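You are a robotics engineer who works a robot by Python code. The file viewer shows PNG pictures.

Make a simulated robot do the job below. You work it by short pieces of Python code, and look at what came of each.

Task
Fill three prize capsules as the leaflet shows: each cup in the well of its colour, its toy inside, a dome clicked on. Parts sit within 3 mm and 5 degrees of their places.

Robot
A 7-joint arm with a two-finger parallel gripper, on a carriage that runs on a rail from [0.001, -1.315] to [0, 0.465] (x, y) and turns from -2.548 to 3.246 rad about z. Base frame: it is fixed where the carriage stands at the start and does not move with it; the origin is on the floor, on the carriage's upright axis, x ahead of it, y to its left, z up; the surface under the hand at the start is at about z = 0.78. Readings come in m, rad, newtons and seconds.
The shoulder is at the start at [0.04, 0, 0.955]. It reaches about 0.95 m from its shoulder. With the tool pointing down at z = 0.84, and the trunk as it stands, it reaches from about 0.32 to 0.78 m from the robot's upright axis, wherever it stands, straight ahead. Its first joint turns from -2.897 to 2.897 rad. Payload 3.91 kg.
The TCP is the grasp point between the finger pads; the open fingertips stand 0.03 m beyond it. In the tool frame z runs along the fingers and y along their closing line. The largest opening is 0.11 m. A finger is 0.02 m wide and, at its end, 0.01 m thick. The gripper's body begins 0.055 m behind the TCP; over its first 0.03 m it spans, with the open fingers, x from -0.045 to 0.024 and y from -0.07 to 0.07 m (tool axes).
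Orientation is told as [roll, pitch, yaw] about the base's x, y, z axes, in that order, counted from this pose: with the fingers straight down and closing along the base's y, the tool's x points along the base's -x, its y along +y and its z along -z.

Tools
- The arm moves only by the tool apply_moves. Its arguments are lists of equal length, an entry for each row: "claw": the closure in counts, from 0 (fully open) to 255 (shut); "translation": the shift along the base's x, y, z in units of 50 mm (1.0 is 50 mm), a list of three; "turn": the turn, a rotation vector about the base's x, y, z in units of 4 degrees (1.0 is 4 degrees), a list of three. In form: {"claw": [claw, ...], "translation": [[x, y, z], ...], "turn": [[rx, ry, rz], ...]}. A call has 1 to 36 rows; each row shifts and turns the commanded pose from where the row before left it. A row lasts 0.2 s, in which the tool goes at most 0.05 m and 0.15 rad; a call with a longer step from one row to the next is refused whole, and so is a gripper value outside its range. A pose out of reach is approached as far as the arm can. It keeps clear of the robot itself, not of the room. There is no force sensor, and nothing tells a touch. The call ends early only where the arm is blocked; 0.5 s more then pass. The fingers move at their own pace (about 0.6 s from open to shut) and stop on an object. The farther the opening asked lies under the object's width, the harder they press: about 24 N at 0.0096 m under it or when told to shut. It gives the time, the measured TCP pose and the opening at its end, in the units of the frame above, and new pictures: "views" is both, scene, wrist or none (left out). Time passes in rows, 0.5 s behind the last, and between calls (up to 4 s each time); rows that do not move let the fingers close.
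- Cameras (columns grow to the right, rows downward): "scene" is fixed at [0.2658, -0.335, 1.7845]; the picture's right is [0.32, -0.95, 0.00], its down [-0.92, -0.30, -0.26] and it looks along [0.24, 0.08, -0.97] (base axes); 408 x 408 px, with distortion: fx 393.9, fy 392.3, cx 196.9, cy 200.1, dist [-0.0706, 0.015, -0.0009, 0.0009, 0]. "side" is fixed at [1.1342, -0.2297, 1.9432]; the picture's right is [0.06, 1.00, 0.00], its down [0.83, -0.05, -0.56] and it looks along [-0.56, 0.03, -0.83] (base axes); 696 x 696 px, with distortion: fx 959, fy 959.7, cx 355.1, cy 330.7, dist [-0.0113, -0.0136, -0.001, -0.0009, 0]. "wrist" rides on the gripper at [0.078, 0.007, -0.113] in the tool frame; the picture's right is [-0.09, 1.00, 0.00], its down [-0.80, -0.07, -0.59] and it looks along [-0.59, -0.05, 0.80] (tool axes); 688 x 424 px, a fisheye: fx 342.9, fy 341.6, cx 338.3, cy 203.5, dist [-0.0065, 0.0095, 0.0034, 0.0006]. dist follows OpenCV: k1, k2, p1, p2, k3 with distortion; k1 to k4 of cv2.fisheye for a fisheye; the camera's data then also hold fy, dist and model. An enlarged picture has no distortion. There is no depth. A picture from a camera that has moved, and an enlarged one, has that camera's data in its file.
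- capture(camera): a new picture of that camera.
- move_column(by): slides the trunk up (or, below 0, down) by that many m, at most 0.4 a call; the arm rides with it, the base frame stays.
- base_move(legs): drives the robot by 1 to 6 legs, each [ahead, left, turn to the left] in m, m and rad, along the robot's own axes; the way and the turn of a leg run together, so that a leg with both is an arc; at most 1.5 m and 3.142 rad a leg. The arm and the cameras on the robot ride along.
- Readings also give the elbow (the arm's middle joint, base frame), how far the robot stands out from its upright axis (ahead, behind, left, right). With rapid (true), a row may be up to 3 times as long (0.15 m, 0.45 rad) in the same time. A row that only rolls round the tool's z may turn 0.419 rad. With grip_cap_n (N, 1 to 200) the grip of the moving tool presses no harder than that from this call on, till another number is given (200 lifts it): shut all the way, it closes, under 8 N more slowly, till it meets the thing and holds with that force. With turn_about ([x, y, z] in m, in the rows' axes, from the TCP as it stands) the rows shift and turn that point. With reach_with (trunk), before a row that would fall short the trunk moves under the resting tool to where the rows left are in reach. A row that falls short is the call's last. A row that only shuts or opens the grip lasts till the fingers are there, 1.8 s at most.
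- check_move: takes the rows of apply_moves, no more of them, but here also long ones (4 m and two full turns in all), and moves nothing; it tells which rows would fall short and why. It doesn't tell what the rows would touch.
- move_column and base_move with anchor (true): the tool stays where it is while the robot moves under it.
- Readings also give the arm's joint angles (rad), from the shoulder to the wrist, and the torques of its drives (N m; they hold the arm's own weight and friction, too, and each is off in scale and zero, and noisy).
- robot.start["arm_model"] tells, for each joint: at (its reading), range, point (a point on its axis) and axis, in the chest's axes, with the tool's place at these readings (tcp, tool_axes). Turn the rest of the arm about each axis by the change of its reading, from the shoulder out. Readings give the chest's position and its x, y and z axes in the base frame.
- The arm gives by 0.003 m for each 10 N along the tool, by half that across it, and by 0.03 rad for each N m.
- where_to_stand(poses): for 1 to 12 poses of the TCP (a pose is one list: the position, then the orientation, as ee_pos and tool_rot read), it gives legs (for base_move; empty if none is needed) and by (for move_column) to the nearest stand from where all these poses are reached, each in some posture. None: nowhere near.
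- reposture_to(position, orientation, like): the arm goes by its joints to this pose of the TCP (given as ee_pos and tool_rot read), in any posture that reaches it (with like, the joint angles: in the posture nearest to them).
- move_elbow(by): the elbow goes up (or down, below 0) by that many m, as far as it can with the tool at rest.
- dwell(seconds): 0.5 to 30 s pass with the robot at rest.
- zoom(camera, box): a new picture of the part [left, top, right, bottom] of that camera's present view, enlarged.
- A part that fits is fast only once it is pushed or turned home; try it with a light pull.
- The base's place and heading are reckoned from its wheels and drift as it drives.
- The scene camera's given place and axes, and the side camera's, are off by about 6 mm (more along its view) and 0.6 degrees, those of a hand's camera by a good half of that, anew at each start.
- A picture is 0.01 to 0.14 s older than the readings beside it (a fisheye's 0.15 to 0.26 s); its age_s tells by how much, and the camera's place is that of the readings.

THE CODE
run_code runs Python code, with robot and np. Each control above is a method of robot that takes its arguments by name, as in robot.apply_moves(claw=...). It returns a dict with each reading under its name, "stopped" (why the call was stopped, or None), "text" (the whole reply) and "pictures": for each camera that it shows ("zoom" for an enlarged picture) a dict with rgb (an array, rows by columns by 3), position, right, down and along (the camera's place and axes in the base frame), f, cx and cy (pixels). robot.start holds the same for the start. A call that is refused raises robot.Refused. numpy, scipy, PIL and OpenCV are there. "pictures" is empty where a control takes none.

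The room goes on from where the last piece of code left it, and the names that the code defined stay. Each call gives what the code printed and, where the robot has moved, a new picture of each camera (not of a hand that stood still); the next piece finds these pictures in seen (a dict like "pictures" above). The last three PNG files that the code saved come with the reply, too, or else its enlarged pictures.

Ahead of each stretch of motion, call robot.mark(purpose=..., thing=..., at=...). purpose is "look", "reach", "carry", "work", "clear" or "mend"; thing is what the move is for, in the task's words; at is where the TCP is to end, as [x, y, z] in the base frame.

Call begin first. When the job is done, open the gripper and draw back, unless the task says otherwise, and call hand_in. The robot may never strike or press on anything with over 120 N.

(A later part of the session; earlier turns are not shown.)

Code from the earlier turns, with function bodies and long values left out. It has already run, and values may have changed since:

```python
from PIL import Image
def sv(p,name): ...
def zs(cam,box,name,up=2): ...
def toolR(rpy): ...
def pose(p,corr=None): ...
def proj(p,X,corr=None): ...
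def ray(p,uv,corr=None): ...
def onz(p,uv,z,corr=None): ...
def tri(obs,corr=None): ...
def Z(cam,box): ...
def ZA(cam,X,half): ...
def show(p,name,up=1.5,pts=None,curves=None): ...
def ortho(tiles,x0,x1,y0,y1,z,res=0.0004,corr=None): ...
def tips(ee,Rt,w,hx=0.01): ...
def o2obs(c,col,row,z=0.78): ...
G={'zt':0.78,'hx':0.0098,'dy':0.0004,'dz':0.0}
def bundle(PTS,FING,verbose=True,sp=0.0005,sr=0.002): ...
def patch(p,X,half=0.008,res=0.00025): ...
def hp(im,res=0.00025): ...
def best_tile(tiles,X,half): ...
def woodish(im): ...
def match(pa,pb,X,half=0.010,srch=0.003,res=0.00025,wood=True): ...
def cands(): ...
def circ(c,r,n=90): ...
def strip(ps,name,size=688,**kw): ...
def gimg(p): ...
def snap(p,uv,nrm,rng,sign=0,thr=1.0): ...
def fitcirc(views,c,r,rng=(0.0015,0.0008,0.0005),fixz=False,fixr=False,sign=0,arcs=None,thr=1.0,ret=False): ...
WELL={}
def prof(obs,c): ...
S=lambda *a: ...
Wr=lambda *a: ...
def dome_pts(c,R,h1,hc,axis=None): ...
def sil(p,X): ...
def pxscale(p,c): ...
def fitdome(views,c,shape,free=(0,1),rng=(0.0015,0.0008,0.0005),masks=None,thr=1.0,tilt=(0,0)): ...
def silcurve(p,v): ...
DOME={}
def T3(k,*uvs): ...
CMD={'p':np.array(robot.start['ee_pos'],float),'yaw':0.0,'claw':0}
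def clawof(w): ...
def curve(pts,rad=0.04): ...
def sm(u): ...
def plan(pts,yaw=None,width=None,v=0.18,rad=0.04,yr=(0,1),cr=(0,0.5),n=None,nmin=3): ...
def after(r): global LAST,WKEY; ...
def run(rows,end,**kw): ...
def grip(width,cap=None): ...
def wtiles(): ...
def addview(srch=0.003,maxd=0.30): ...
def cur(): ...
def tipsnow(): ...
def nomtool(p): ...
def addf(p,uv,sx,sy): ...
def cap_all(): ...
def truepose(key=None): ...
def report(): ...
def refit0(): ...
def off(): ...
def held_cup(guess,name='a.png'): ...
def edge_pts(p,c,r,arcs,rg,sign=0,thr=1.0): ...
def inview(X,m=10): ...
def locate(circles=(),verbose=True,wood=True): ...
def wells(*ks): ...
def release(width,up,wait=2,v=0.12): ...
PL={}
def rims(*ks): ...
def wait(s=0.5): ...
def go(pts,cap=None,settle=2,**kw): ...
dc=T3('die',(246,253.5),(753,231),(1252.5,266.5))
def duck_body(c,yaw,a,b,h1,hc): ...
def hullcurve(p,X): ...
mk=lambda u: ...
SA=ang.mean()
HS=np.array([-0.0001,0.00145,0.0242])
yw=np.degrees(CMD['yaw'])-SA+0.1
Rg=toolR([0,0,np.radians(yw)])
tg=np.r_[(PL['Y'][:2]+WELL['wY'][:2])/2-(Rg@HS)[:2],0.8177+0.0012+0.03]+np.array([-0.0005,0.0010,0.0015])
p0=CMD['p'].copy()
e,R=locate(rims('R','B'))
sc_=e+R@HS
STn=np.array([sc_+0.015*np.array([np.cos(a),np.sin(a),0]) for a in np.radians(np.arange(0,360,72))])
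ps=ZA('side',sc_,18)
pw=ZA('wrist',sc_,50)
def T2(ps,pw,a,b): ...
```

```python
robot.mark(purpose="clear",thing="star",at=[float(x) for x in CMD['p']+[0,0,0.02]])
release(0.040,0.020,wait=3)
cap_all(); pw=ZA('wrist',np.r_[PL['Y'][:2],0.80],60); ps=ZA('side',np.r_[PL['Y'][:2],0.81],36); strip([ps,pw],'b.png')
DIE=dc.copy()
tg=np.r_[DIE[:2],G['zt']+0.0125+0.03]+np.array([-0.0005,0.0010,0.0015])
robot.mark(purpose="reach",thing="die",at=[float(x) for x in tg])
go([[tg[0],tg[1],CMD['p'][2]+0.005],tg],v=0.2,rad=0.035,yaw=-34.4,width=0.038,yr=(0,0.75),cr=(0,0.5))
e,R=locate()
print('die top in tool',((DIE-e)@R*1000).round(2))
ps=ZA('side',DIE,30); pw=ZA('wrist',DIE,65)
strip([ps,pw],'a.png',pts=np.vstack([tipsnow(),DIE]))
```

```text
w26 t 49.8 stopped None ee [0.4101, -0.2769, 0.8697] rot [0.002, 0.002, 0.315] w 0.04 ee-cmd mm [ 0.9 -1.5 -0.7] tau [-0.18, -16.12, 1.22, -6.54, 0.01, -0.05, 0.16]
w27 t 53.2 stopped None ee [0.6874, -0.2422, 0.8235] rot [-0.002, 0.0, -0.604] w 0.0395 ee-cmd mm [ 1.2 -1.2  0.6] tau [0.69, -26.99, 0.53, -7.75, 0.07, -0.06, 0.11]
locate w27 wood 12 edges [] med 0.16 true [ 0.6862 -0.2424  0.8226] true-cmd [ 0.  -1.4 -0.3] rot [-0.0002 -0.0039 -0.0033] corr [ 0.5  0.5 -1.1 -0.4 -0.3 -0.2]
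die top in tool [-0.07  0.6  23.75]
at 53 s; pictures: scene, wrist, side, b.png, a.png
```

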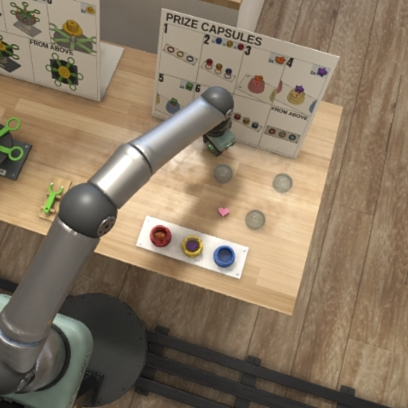

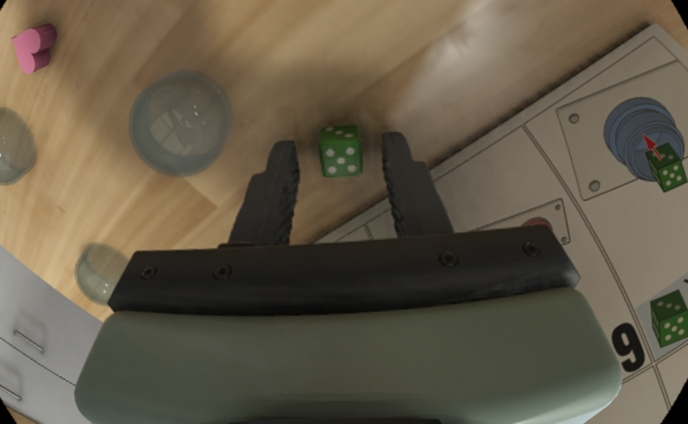

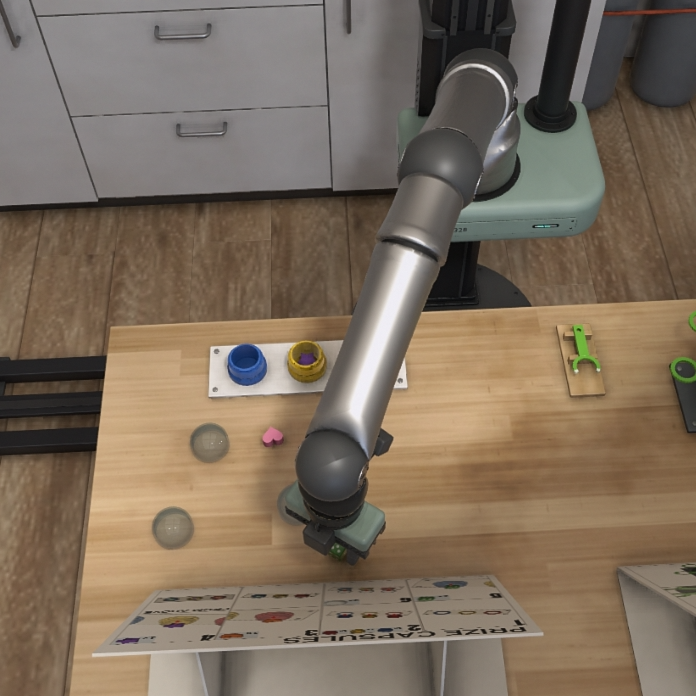

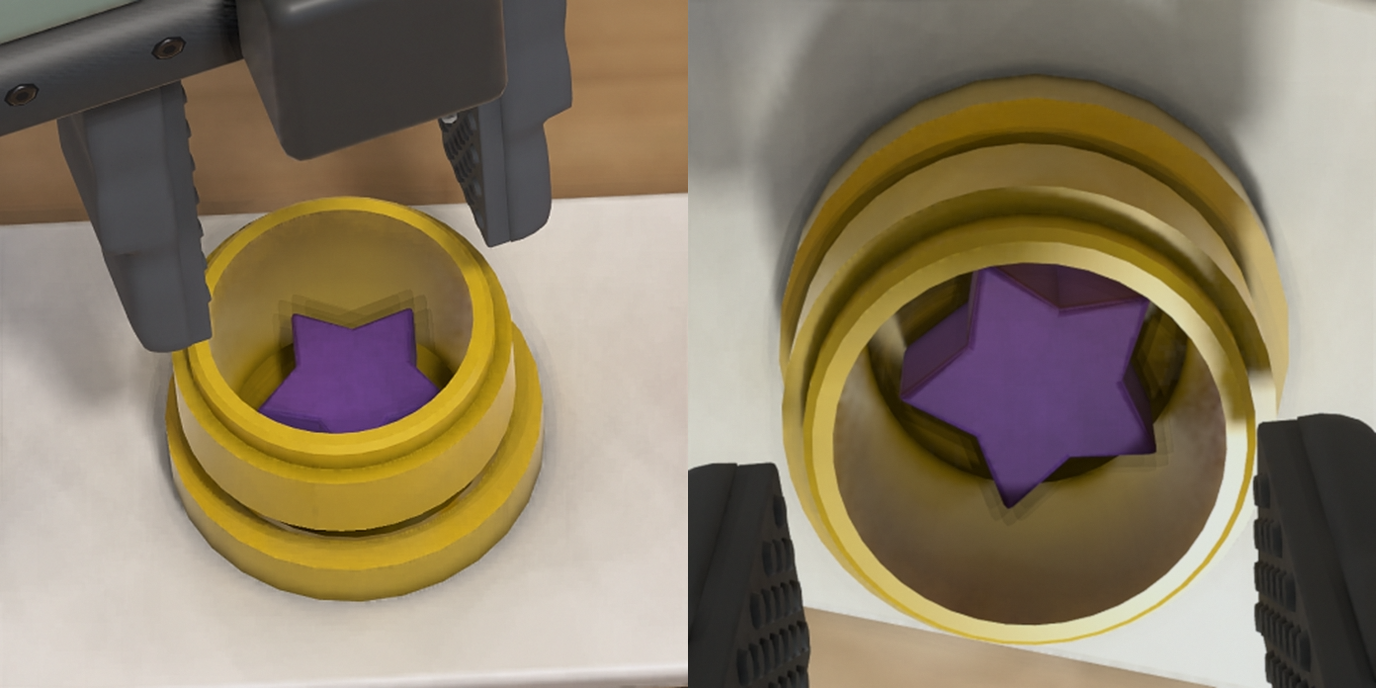

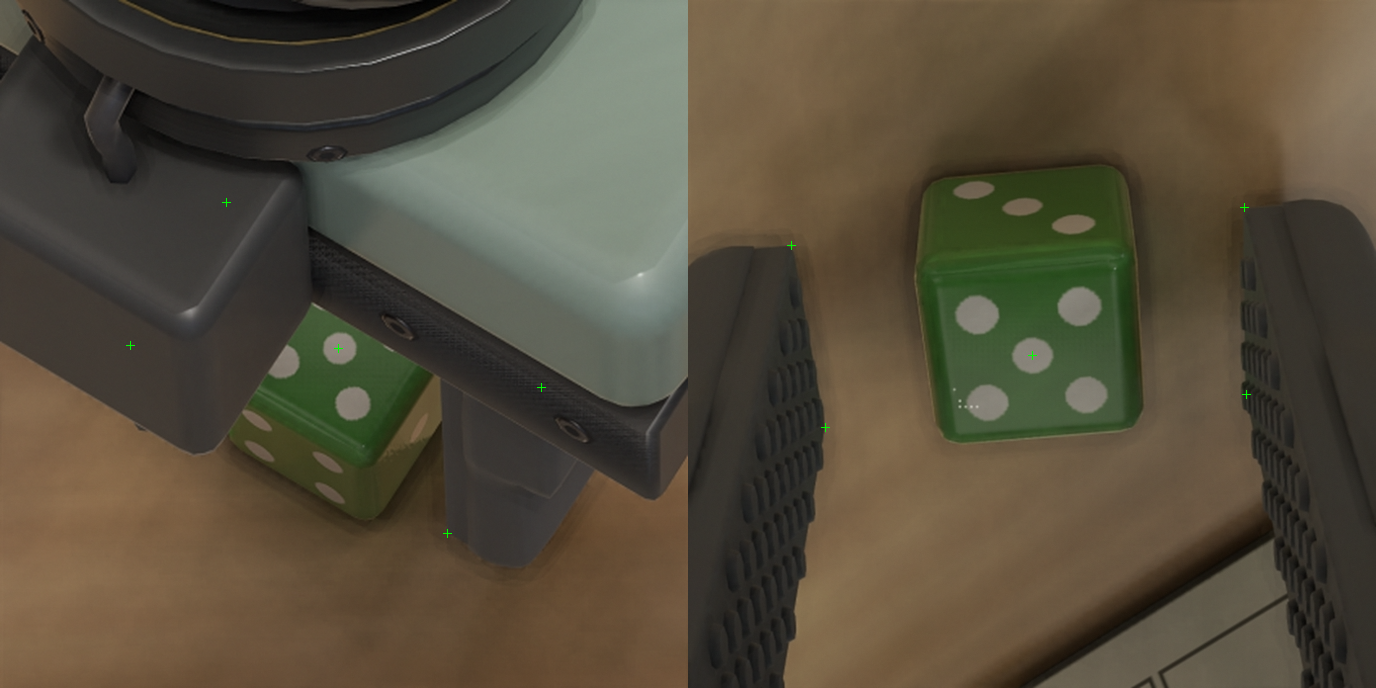

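```python
grip(0.0,cap=7)
HD=np.array([-0.0001,0,0.0237])
tg=np.r_[(PL['B'][:2]+WELL['wB'][:2])/2,0.8177+0.0012+0.03]+np.array([-0.0006,0.0006,0.0015])
robot.mark(purpose="carry",thing="die",at=[float(x) for x in tg])
p0=CMD['p'].copy()
go([[p0[0],p0[1],0.892],[tg[0],tg[1],0.892],tg],v=0.18,rad=[0.035,0.022],yaw=0,yr=(0.12,0.8))
e,R=locate(rims('R','Y'))
sc_=e+R@HD; print('die-cup mm',((sc_[:2]-PL['B'][:2])*1000).round(2),'tips over rim',(e[2]-0.03-0.8177)*1000)
ps=ZA('side',sc_,30); pw=ZA('wrist',sc_,70)
strip([ps,pw],'a.png',pts=sc_,curves=[circ(PL['B'][:3],PL['B'][3])])
```

```text
w28 t 55.0 stopped None ee [0.6874, -0.2421, 0.8234] rot [-0.002, 0.0, -0.604] w 0.0196 ee-cmd mm [ 1.2 -1.1  0.5] tau [0.09, -27.27, 0.11, -7.53, -0.02, -0.13, 0.13]
w29 t 58.5 stopped None ee [0.4116, -0.3612, 0.8491] rot [-0.004, 0.001, -0.001] w 0.0197 ee-cmd mm [ 2.5 -2.1 -1.3] tau [0.35, -18.64, 1.08, -6.8, 0.02, -0.18, 0.13]
locate w29 wood 13 edges [120, 120] med 0.38 true [ 0.4097 -0.3602  0.8482] true-cmd [ 0.6 -1.1 -2.2] rot [-0.0043  0.0014  0.0008] corr [-0.7 -0.8  0.5 -0.8  0.1  0.2]
die-cup mm [-0.22 -0.43] tips over rim 0.47168099369976346
at 59 s; pictures: scene, wrist, side, a.png
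```

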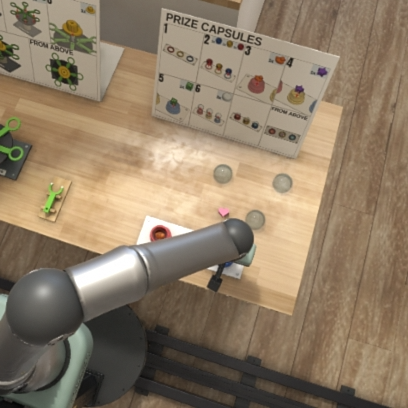

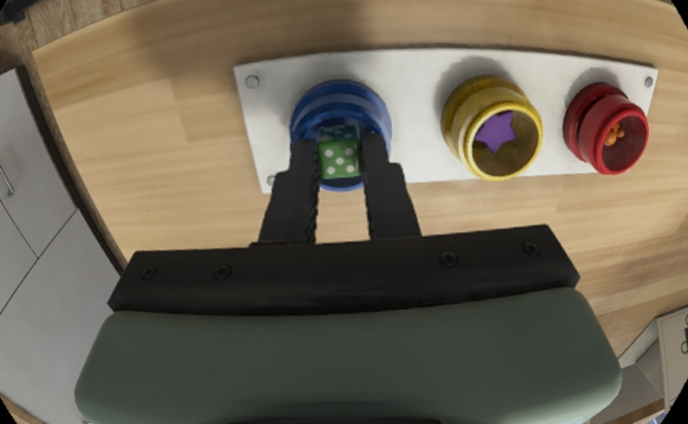

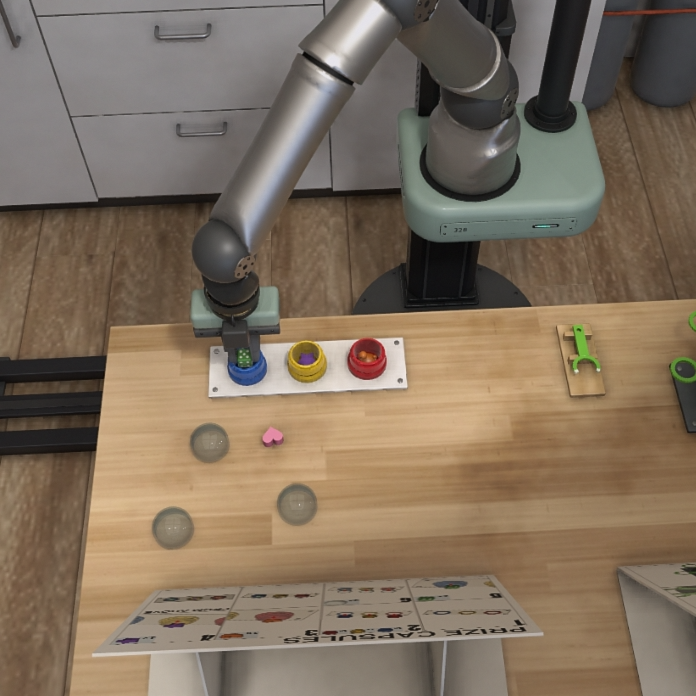

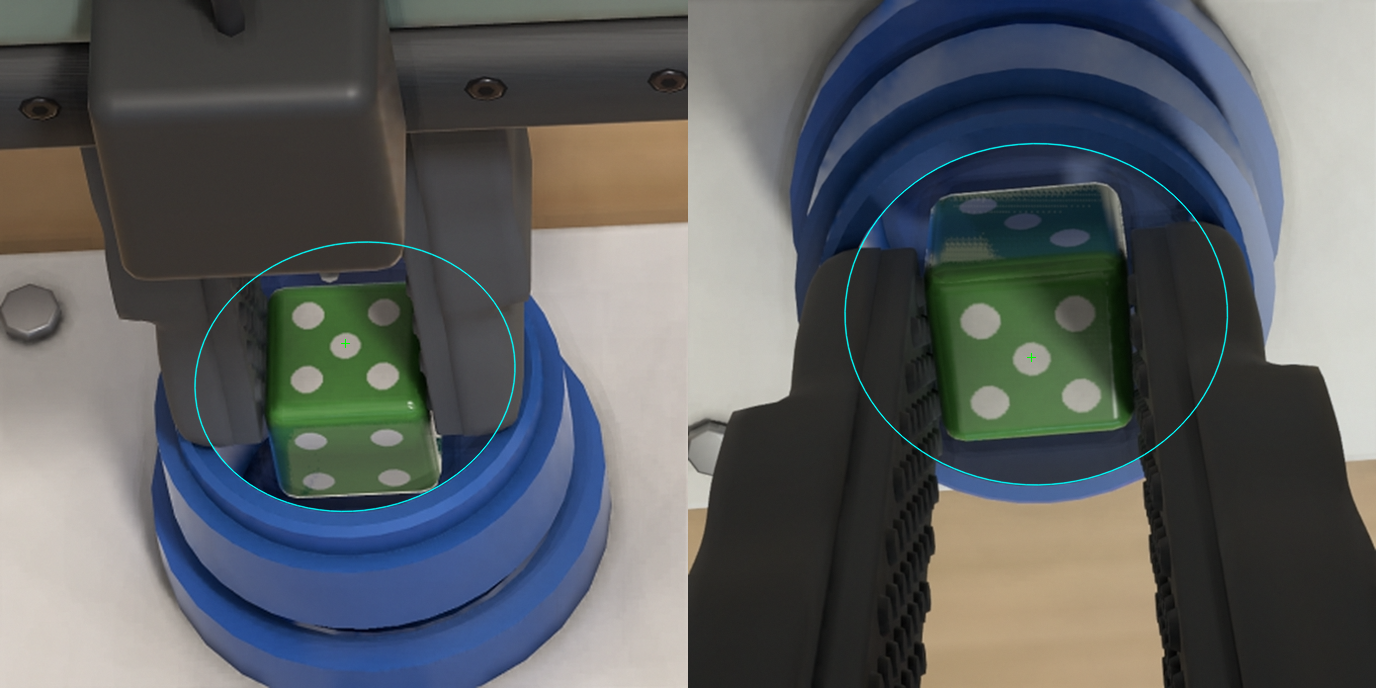

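```python
robot.mark(purpose="clear",thing="die",at=[float(x) for x in CMD['p']+[0,0,0.02]])
release(0.036,0.020,wait=3)
cap_all(); pw=ZA('wrist',np.r_[PL['B'][:2],0.80],60); ps=ZA('side',np.r_[PL['B'][:2],0.81],36); strip([ps,pw],'b.png')
D=DOME['domeA']
tg=np.r_[D[:2],G['zt']+0.003+0.03]+np.array([-0.0005,0.0011,0.0015])
robot.mark(purpose="reach",thing="dome",at=[float(x) for x in tg])
go([[tg[0],tg[1],CMD['p'][2]+0.005],tg],v=0.15,rad=0.025,width=0.074,cr=(0,0.35))
e,R=locate(rims('Y','B'))
print('dome base in tool',((D[:3]-e)@R*1000).round(2))
g=D[:3]+[0,0,0.015]; ps=ZA('side',g,40); pw=ZA('wrist',g,85)
Image.fromarray(np.hstack([show(p,None,688/p['rgb'].shape[0],pts=tipsnow(),curves=[silcurve(p,D)]) for p in (ps,pw)])).save('a.png')
```

```text
w30 t 60.3 stopped None ee [0.4098, -0.3607, 0.8708] rot [-0.006, 0.001, -0.001] w 0.0357 ee-cmd mm [ 0.7 -1.6  0.4] tau [0.0, -18.36, 1.23, -6.85, -0.05, -0.05, 0.17]
w31 t 62.6 stopped None ee [0.5255, -0.4098, 0.8136] rot [-0.001, 0.001, -0.001] w 0.0736 ee-cmd mm [-0.3 -1.8  0.2] tau [0.07, -25.54, 0.9, -6.84, 0.01, -0.18, 0.13]
locate w31 wood 15 edges [] med 0.19 true [ 0.5259 -0.4098  0.8118] true-cmd [ 0.1 -1.8 -1.6] rot [ 0.0011  0.0042 -0.0003] corr [-0.7  0.7 -1.2  1.5  0.  -1.7]
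dome base in tool [-0.54  0.63 32.9 ]
at 63 s; pictures: scene, wrist, side, b.png, a.png
```

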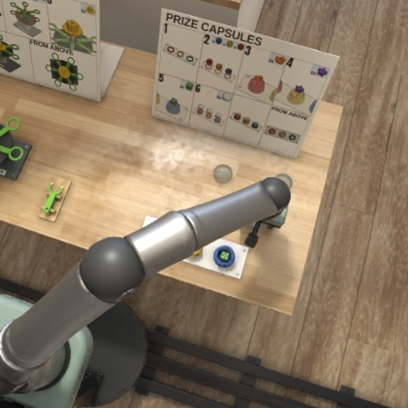

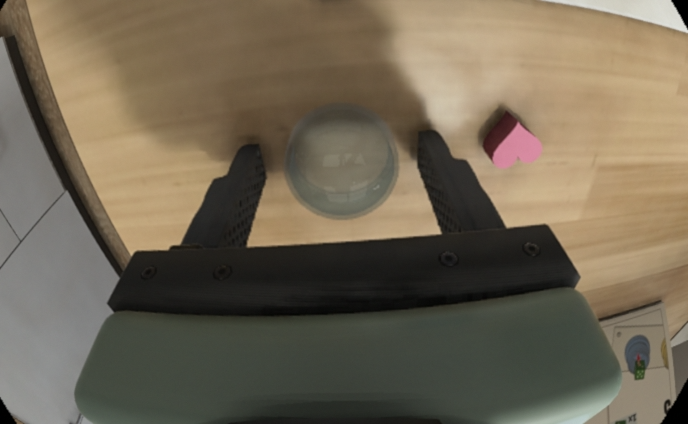

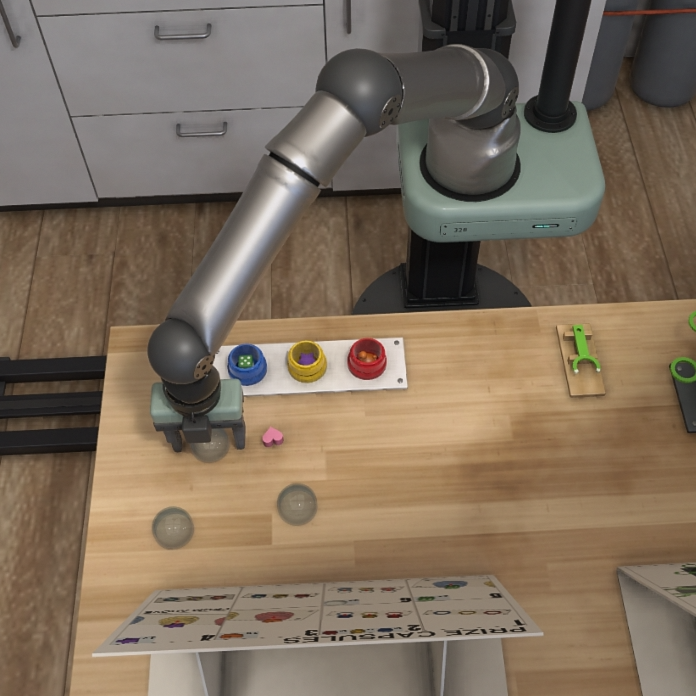

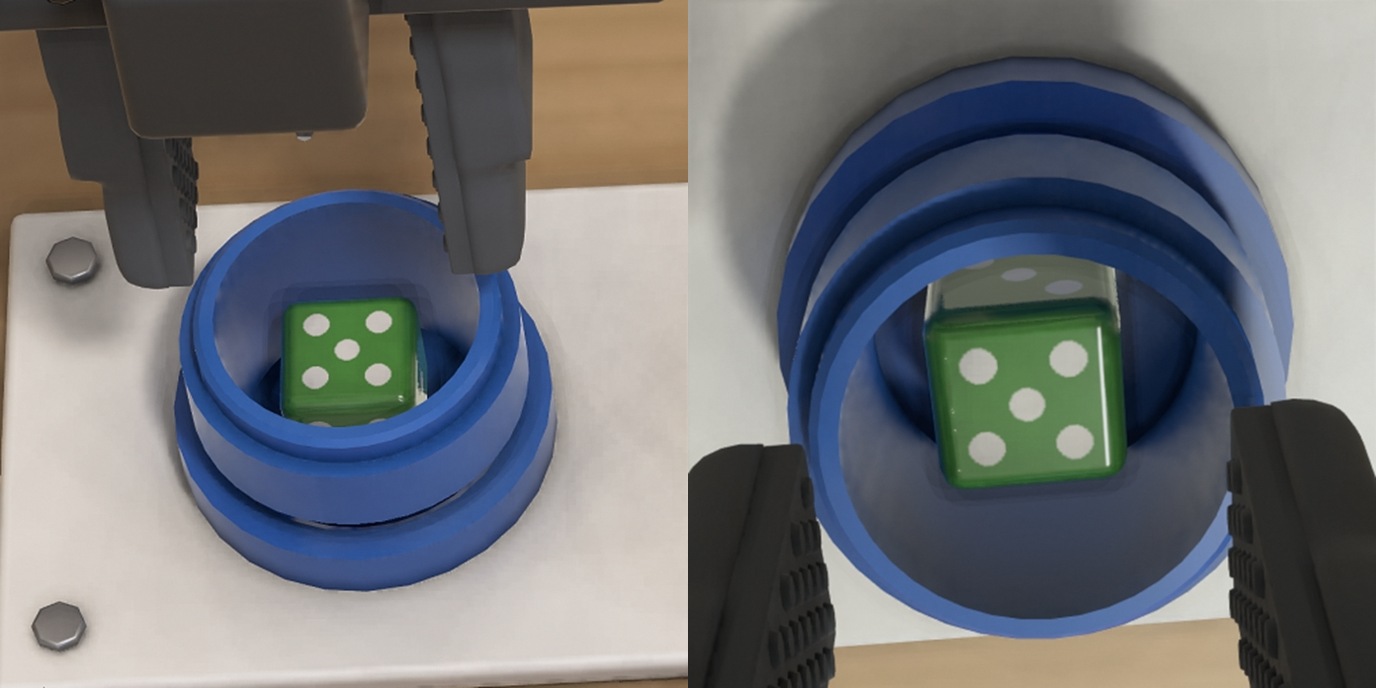

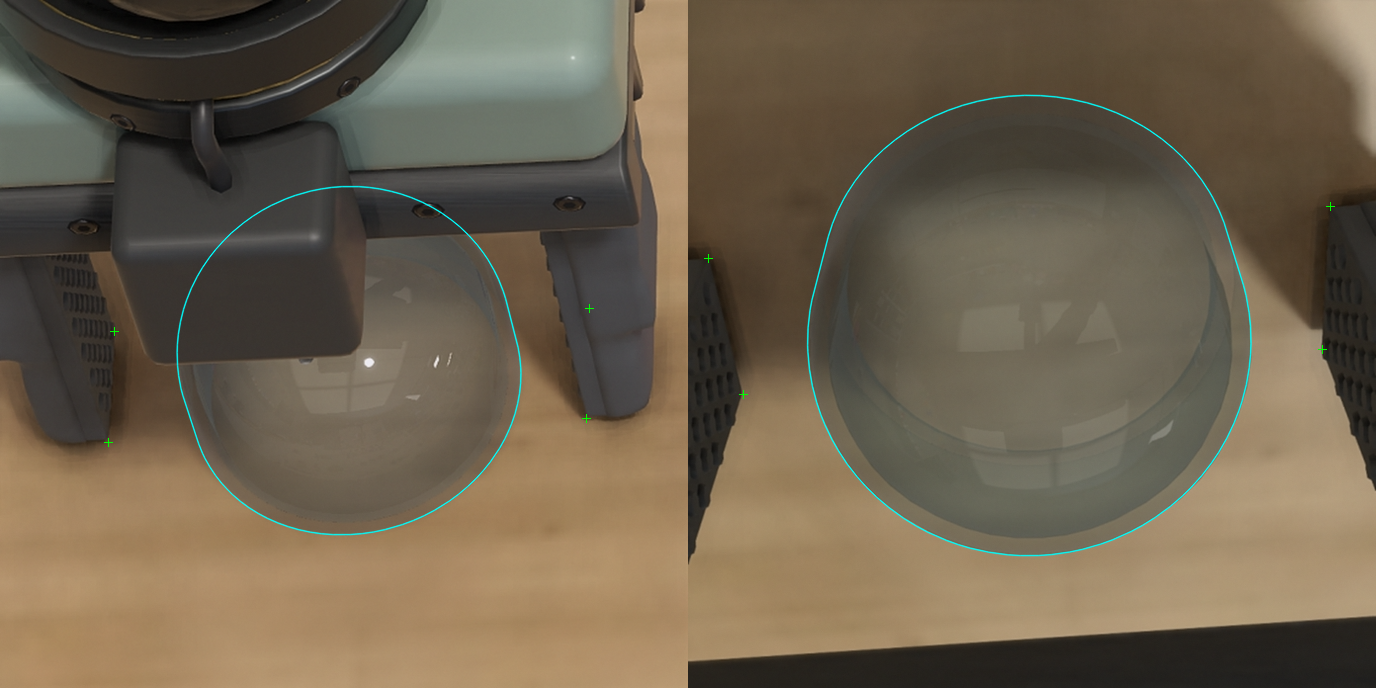

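```python
ZT={}
for k in 'BYR':
    p=ZA('side',np.r_[PL[k][:2],0.812],22); ZT[k]=p
    vv=fitcirc([p],np.r_[PL[k][:2],0.8177],0.0194,sign=0,fixz=True)[0]; print(k,vv.round(4),((vv[:2]-PL[k][:2])*1000).round(2),'to well',((vv[:2]-WELL['w'+k][:2])*1000).round(2)); 
strip([ZT['B'],ZT['Y']],'a.png'); strip([ZT['R'],ZA('scene',np.r_[PL['B'][:2],0.812],14)],'b.png')
for r0 in (0.0228,0.0235,0.0242):
    print(fitcirc([pw],D[:3],r0,arcs=[[(-70,70)]],rng=(0.0006,0.0004),fixz=True))
show(ZA('side',DOME['domeB'][:3]+[0,0,0.01],26),'c.png',1.3,curves=[circ(DOME['domeB'][:3],r_)[25:65] for r_ in (0.0225,0.026)]);
```

```text
B [ 0.4101 -0.3594  0.8177  0.0194] [0.11 0.4 ] to well [0.61 0.14]
Y [ 0.4095 -0.2753  0.8177  0.0194] [0.08 0.1 ] to well [ 0.03 -0.59]
R [ 0.41   -0.1888  0.8177  0.0195] [-0.06 -0.03] to well [0.61 0.91]
(array([ 0.52678511, -0.40904826,  0.77893249,  0.02297289]), np.float64(0.02059339662323703), 49)
(array([ 0.52678519, -0.40904807,  0.77893249,  0.02297501]), np.float64(0.019613827266319606), 49)
(array([ 0.52703101, -0.40907148,  0.77893249,  0.02341746]), np.float64(0.10631797802709494), 49)
at 63 s; pictures: a.png, b.png, c.png
```

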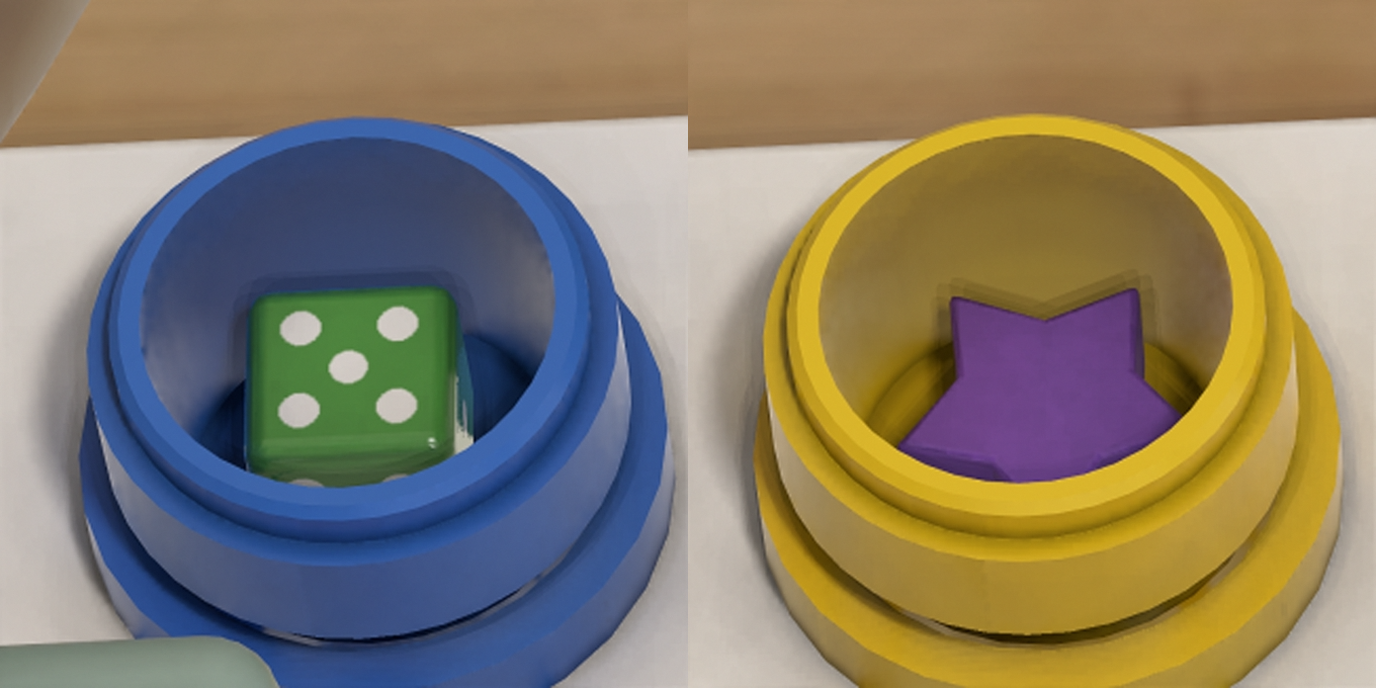

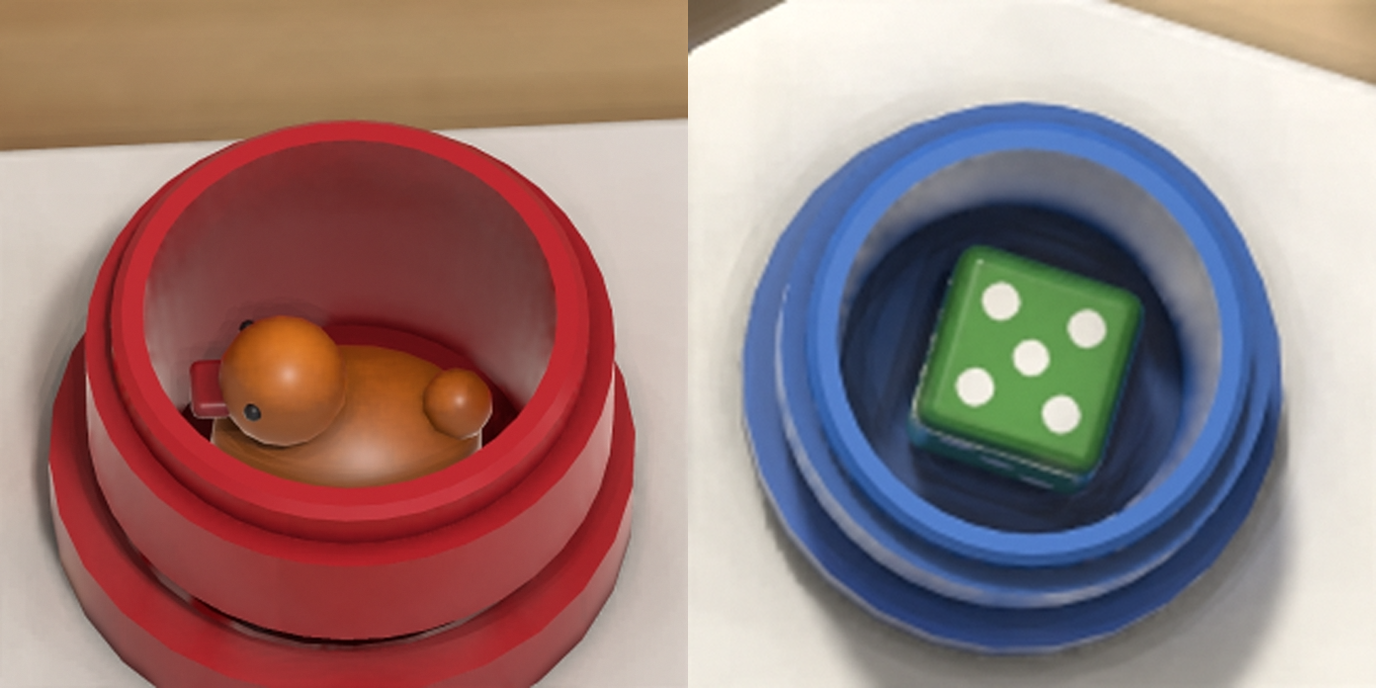

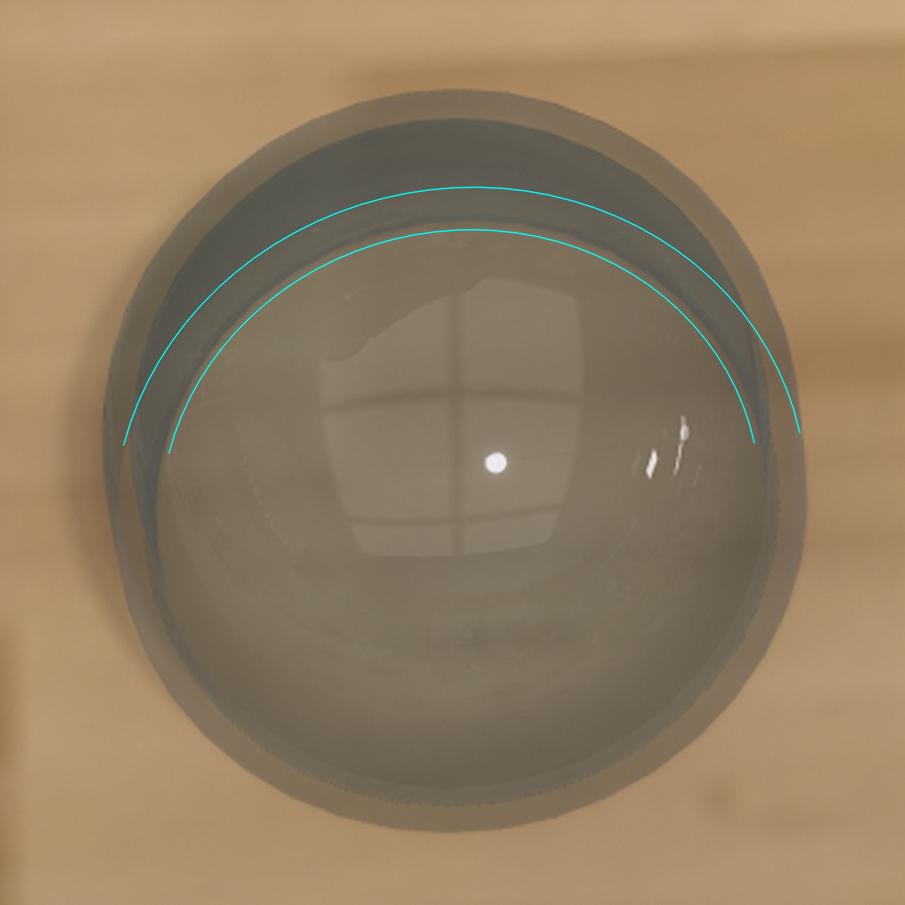

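```python
k=696/688; f_=lambda p,u,z:onz(p,(np.array(u,float)+0.5)*k-0.5,z)
ZF=0.7886
q=f_(ZT['B'],[(300,328),(397,324),(348,367),(299,410),(396,406)],ZF+0.0199); d=q[1]-q[0]+q[4]-q[3]; print('die',((q[2,:2]-WELL['wB'][:2])*1000).round(1),np.degrees(np.arctan2(d[1],d[0]))-90)
q=f_(ZT['Y'],[(952-688,297),(1137-688,289)],ZF+0.0131); d=q[1]-q[0]; print('star',((q.mean(0)[:2]+[0.0121,0]-WELL['wY'][:2])*1000).round(1),np.degrees(np.arctan2(d[1],d[0]))-90)
h_=f_(ZT['R'],(283,381),ZF+0.0181); t_=f_(ZT['R'],(458,402),ZF+0.0125); d=h_-t_; print('duck',(((h_*0.64+t_*0.36)[:2]-WELL['wR'][:2])*1000).round(1),np.degrees(np.arctan2(d[1],d[0])))
PL['B'][:3]=[0.4101,-0.3594,0.8177]; PL['Y'][:3]=[0.40945,-0.2753,0.8177]; PL['R'][:3]=[0.41,-0.1888,0.8177]
SEAT=0.8177-0.0051
grip(0.0,cap=24)
HDm=np.array([-0.0005,0,0.0329])
tg=np.r_[PL['B'][:2]+[HDm[0],0],0.8177+0.005+HDm[2]]+np.array([-0.0005,0.0010,0.0018])
robot.mark(purpose="carry",thing="dome",at=[float(tg[0]),float(tg[1]),float(SEAT+HDm[2])])
p0=CMD['p'].copy()
go([[p0[0],p0[1],0.878],[tg[0],tg[1],0.878],tg],v=0.15,rad=[0.03,0.02])
e,R=locate(rims('R','Y'))
SH=np.array([0.02595,0.0133,0.0216])
def held_dome(guess,name='a.png',cupk=None,tilt=False):
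    g=guess+[0,0,0.012]; ps=ZA('side',g,40); pw=ZA('wrist',g,85)
    mS=lambda uv,a:(a>35)&(a<145)
    mW=lambda uv,a:((a>20)&(a<160))|((a>215)&(a<325))
    vv,er,n=fitdome([ps,pw],guess,SH,free=(0,1,2)+((6,7) if tilt else ()),masks=[mS,mW],rng=(0.0012,0.0007,0.0004),thr=0.5)
    print('dome',vv.round(4),round(er,3),n)
    Image.fromarray(np.hstack([show(p,None,688/p['rgb'].shape[0],curves=[silcurve(p,vv)]) for p in (ps,pw)])).save(name)
    return vv,ps,pw
vv,ps,pw=held_dome(e+R@HDm)
print('in tool',((vv[:3]-e)@R*1000).round(2),'dome-cup mm',((vv[:2]-PL['B'][:2])*1000).round(2),'over seat',(vv[2]-SEAT)*1000)
strip([ps,pw],'b.png')
```

```text
die [ 1.  -0.7] -0.4272849724318206
star [0.3 0.7] -0.2845211126196574
duck [0.8 0.6] -89.00755267510229
w32 t 63.8 stopped None ee [0.5251, -0.4099, 0.8135] rot [-0.001, 0.003, -0.001] w 0.0487 ee-cmd mm [-0.7 -1.9  0.1] tau [0.39, -24.75, 1.11, -7.45, 0.03, -0.08, 0.14]
w33 t 66.1 stopped None ee [0.4099, -0.3599, 0.8586] rot [-0.001, 0.003, -0.001] w 0.0487 ee-cmd mm [ 0.8 -1.5  1.2] tau [0.3, -19.35, 1.07, -6.95, 0.06, -0.05, 0.17]
locate w33 wood 13 edges [120, 120] med 0.19 true [ 0.4087 -0.3593  0.8563] true-cmd [-0.4 -0.9 -1.1] rot [0.0001 0.0029 0.    ] corr [-0.7 -0.4 -1.6 -0.1  0.9 -0.4]
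dome [ 0.4095 -0.3591  0.8243  0.026   0.0133  0.0216  0.      0.    ] 0.13 87
in tool [-0.87  0.21 32.03] dome-cup mm [-0.58  0.33] over seat 11.698956816392991
at 66 s; pictures: scene, wrist, side, a.png, b.png
```

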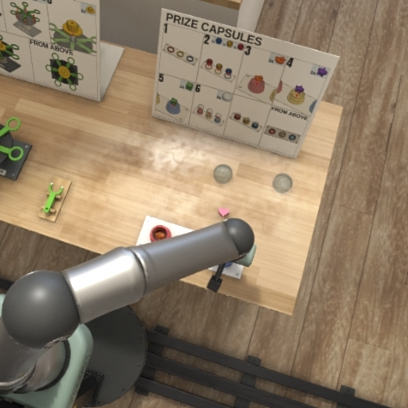

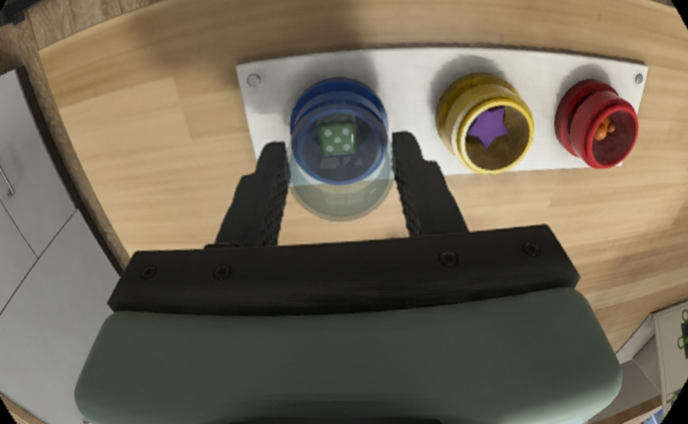

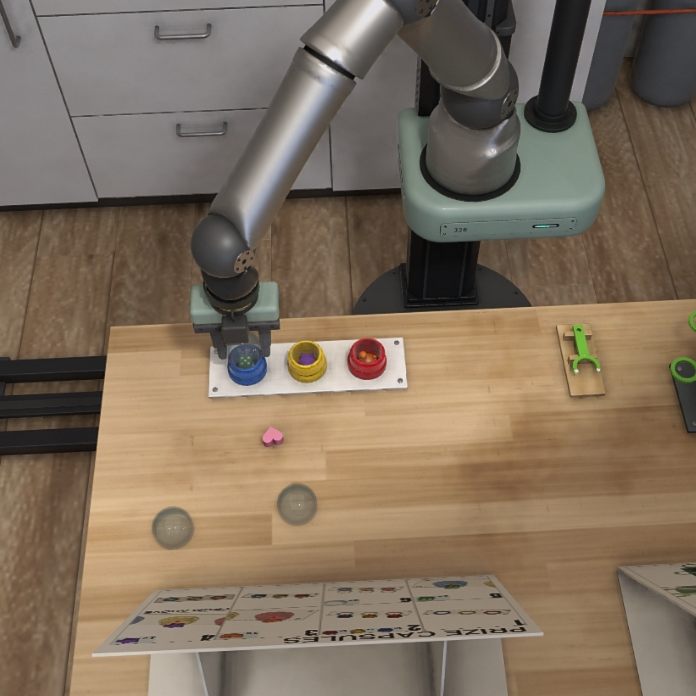

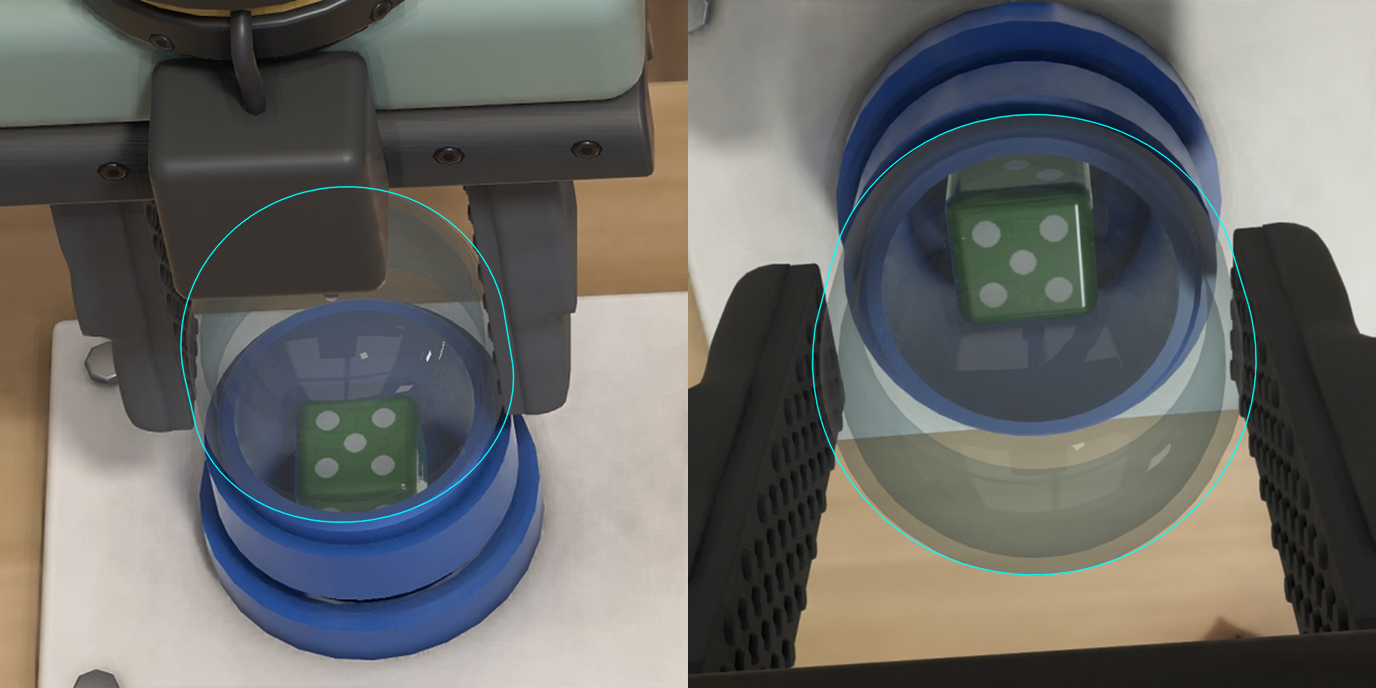

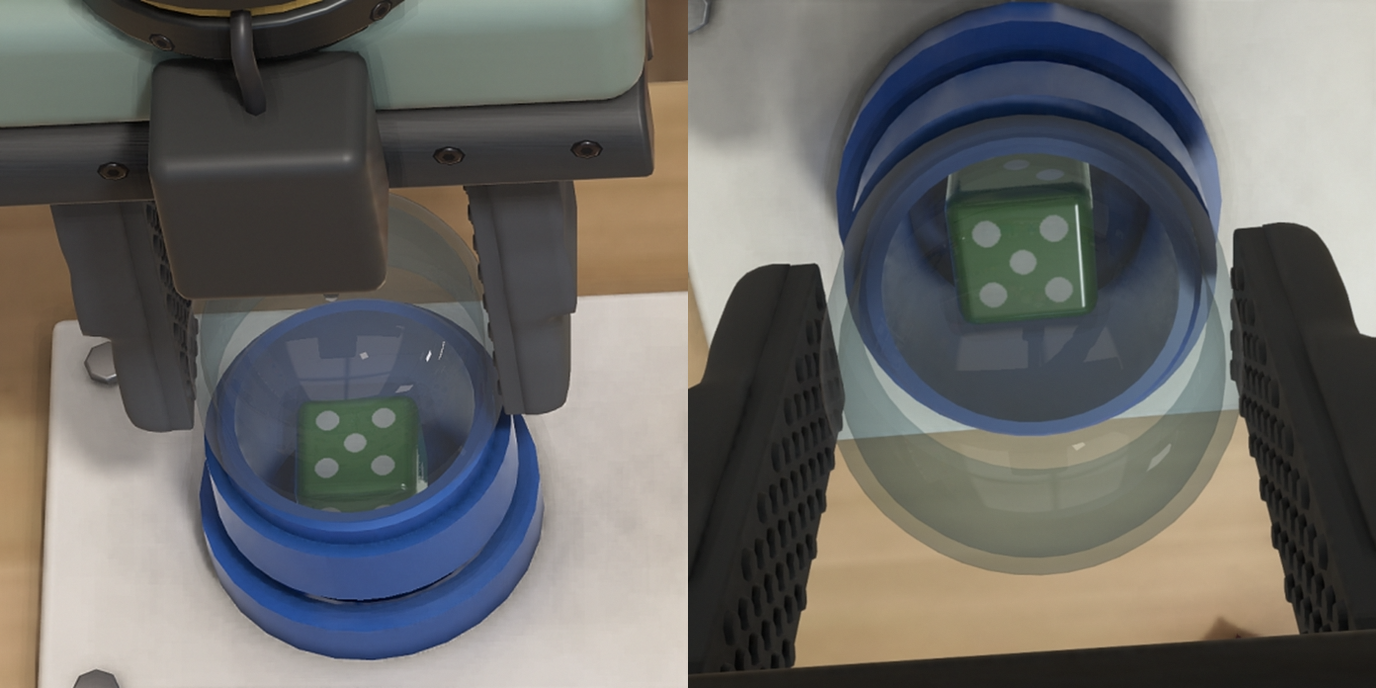

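```python
HDm=(vv[:3]-e)@R
p0=CMD['p'].copy()
go([p0+[0.0002,-0.0003,-0.004],p0+[0.0002,-0.0003,-0.0127]],v=0.025,rad=0.002)
e,R=locate(rims('R','Y'))
vv,ps,pw=held_dome(e+R@HDm)
print('in tool',((vv[:3]-e)@R*1000).round(2),'dome-cup mm',((vv[:2]-PL['B'][:2])*1000).round(2),'over seat',(vv[2]-SEAT)*1000)
strip([ps,pw],'b.png')
```

```text
w34 t 67.4 stopped None ee [0.4103, -0.3594, 0.8484] rot [0.004, 0.001, 0.001] w 0.0487 ee-cmd mm [ 1.  -0.7  3.7] tau [0.74, -14.43, 1.11, -3.47, -0.23, -0.39, 0.08]
locate w34 wood 12 edges [120, 120] med 0.18 true [ 0.4099 -0.3593  0.8476] true-cmd [ 0.6 -0.6  2.9] rot [0.0035 0.0006 0.0012] corr [-0.8  0.1 -1.2 -0.9 -0.6 -2. ]
dome [ 0.4107 -0.3587  0.8153  0.026   0.0133  0.0216  0.      0.    ] 0.143 88
in tool [-0.75  0.51 32.29] dome-cup mm [0.58 0.69] over seat 2.704067220397399
at 67 s; pictures: scene, wrist, side, a.png, b.png
```

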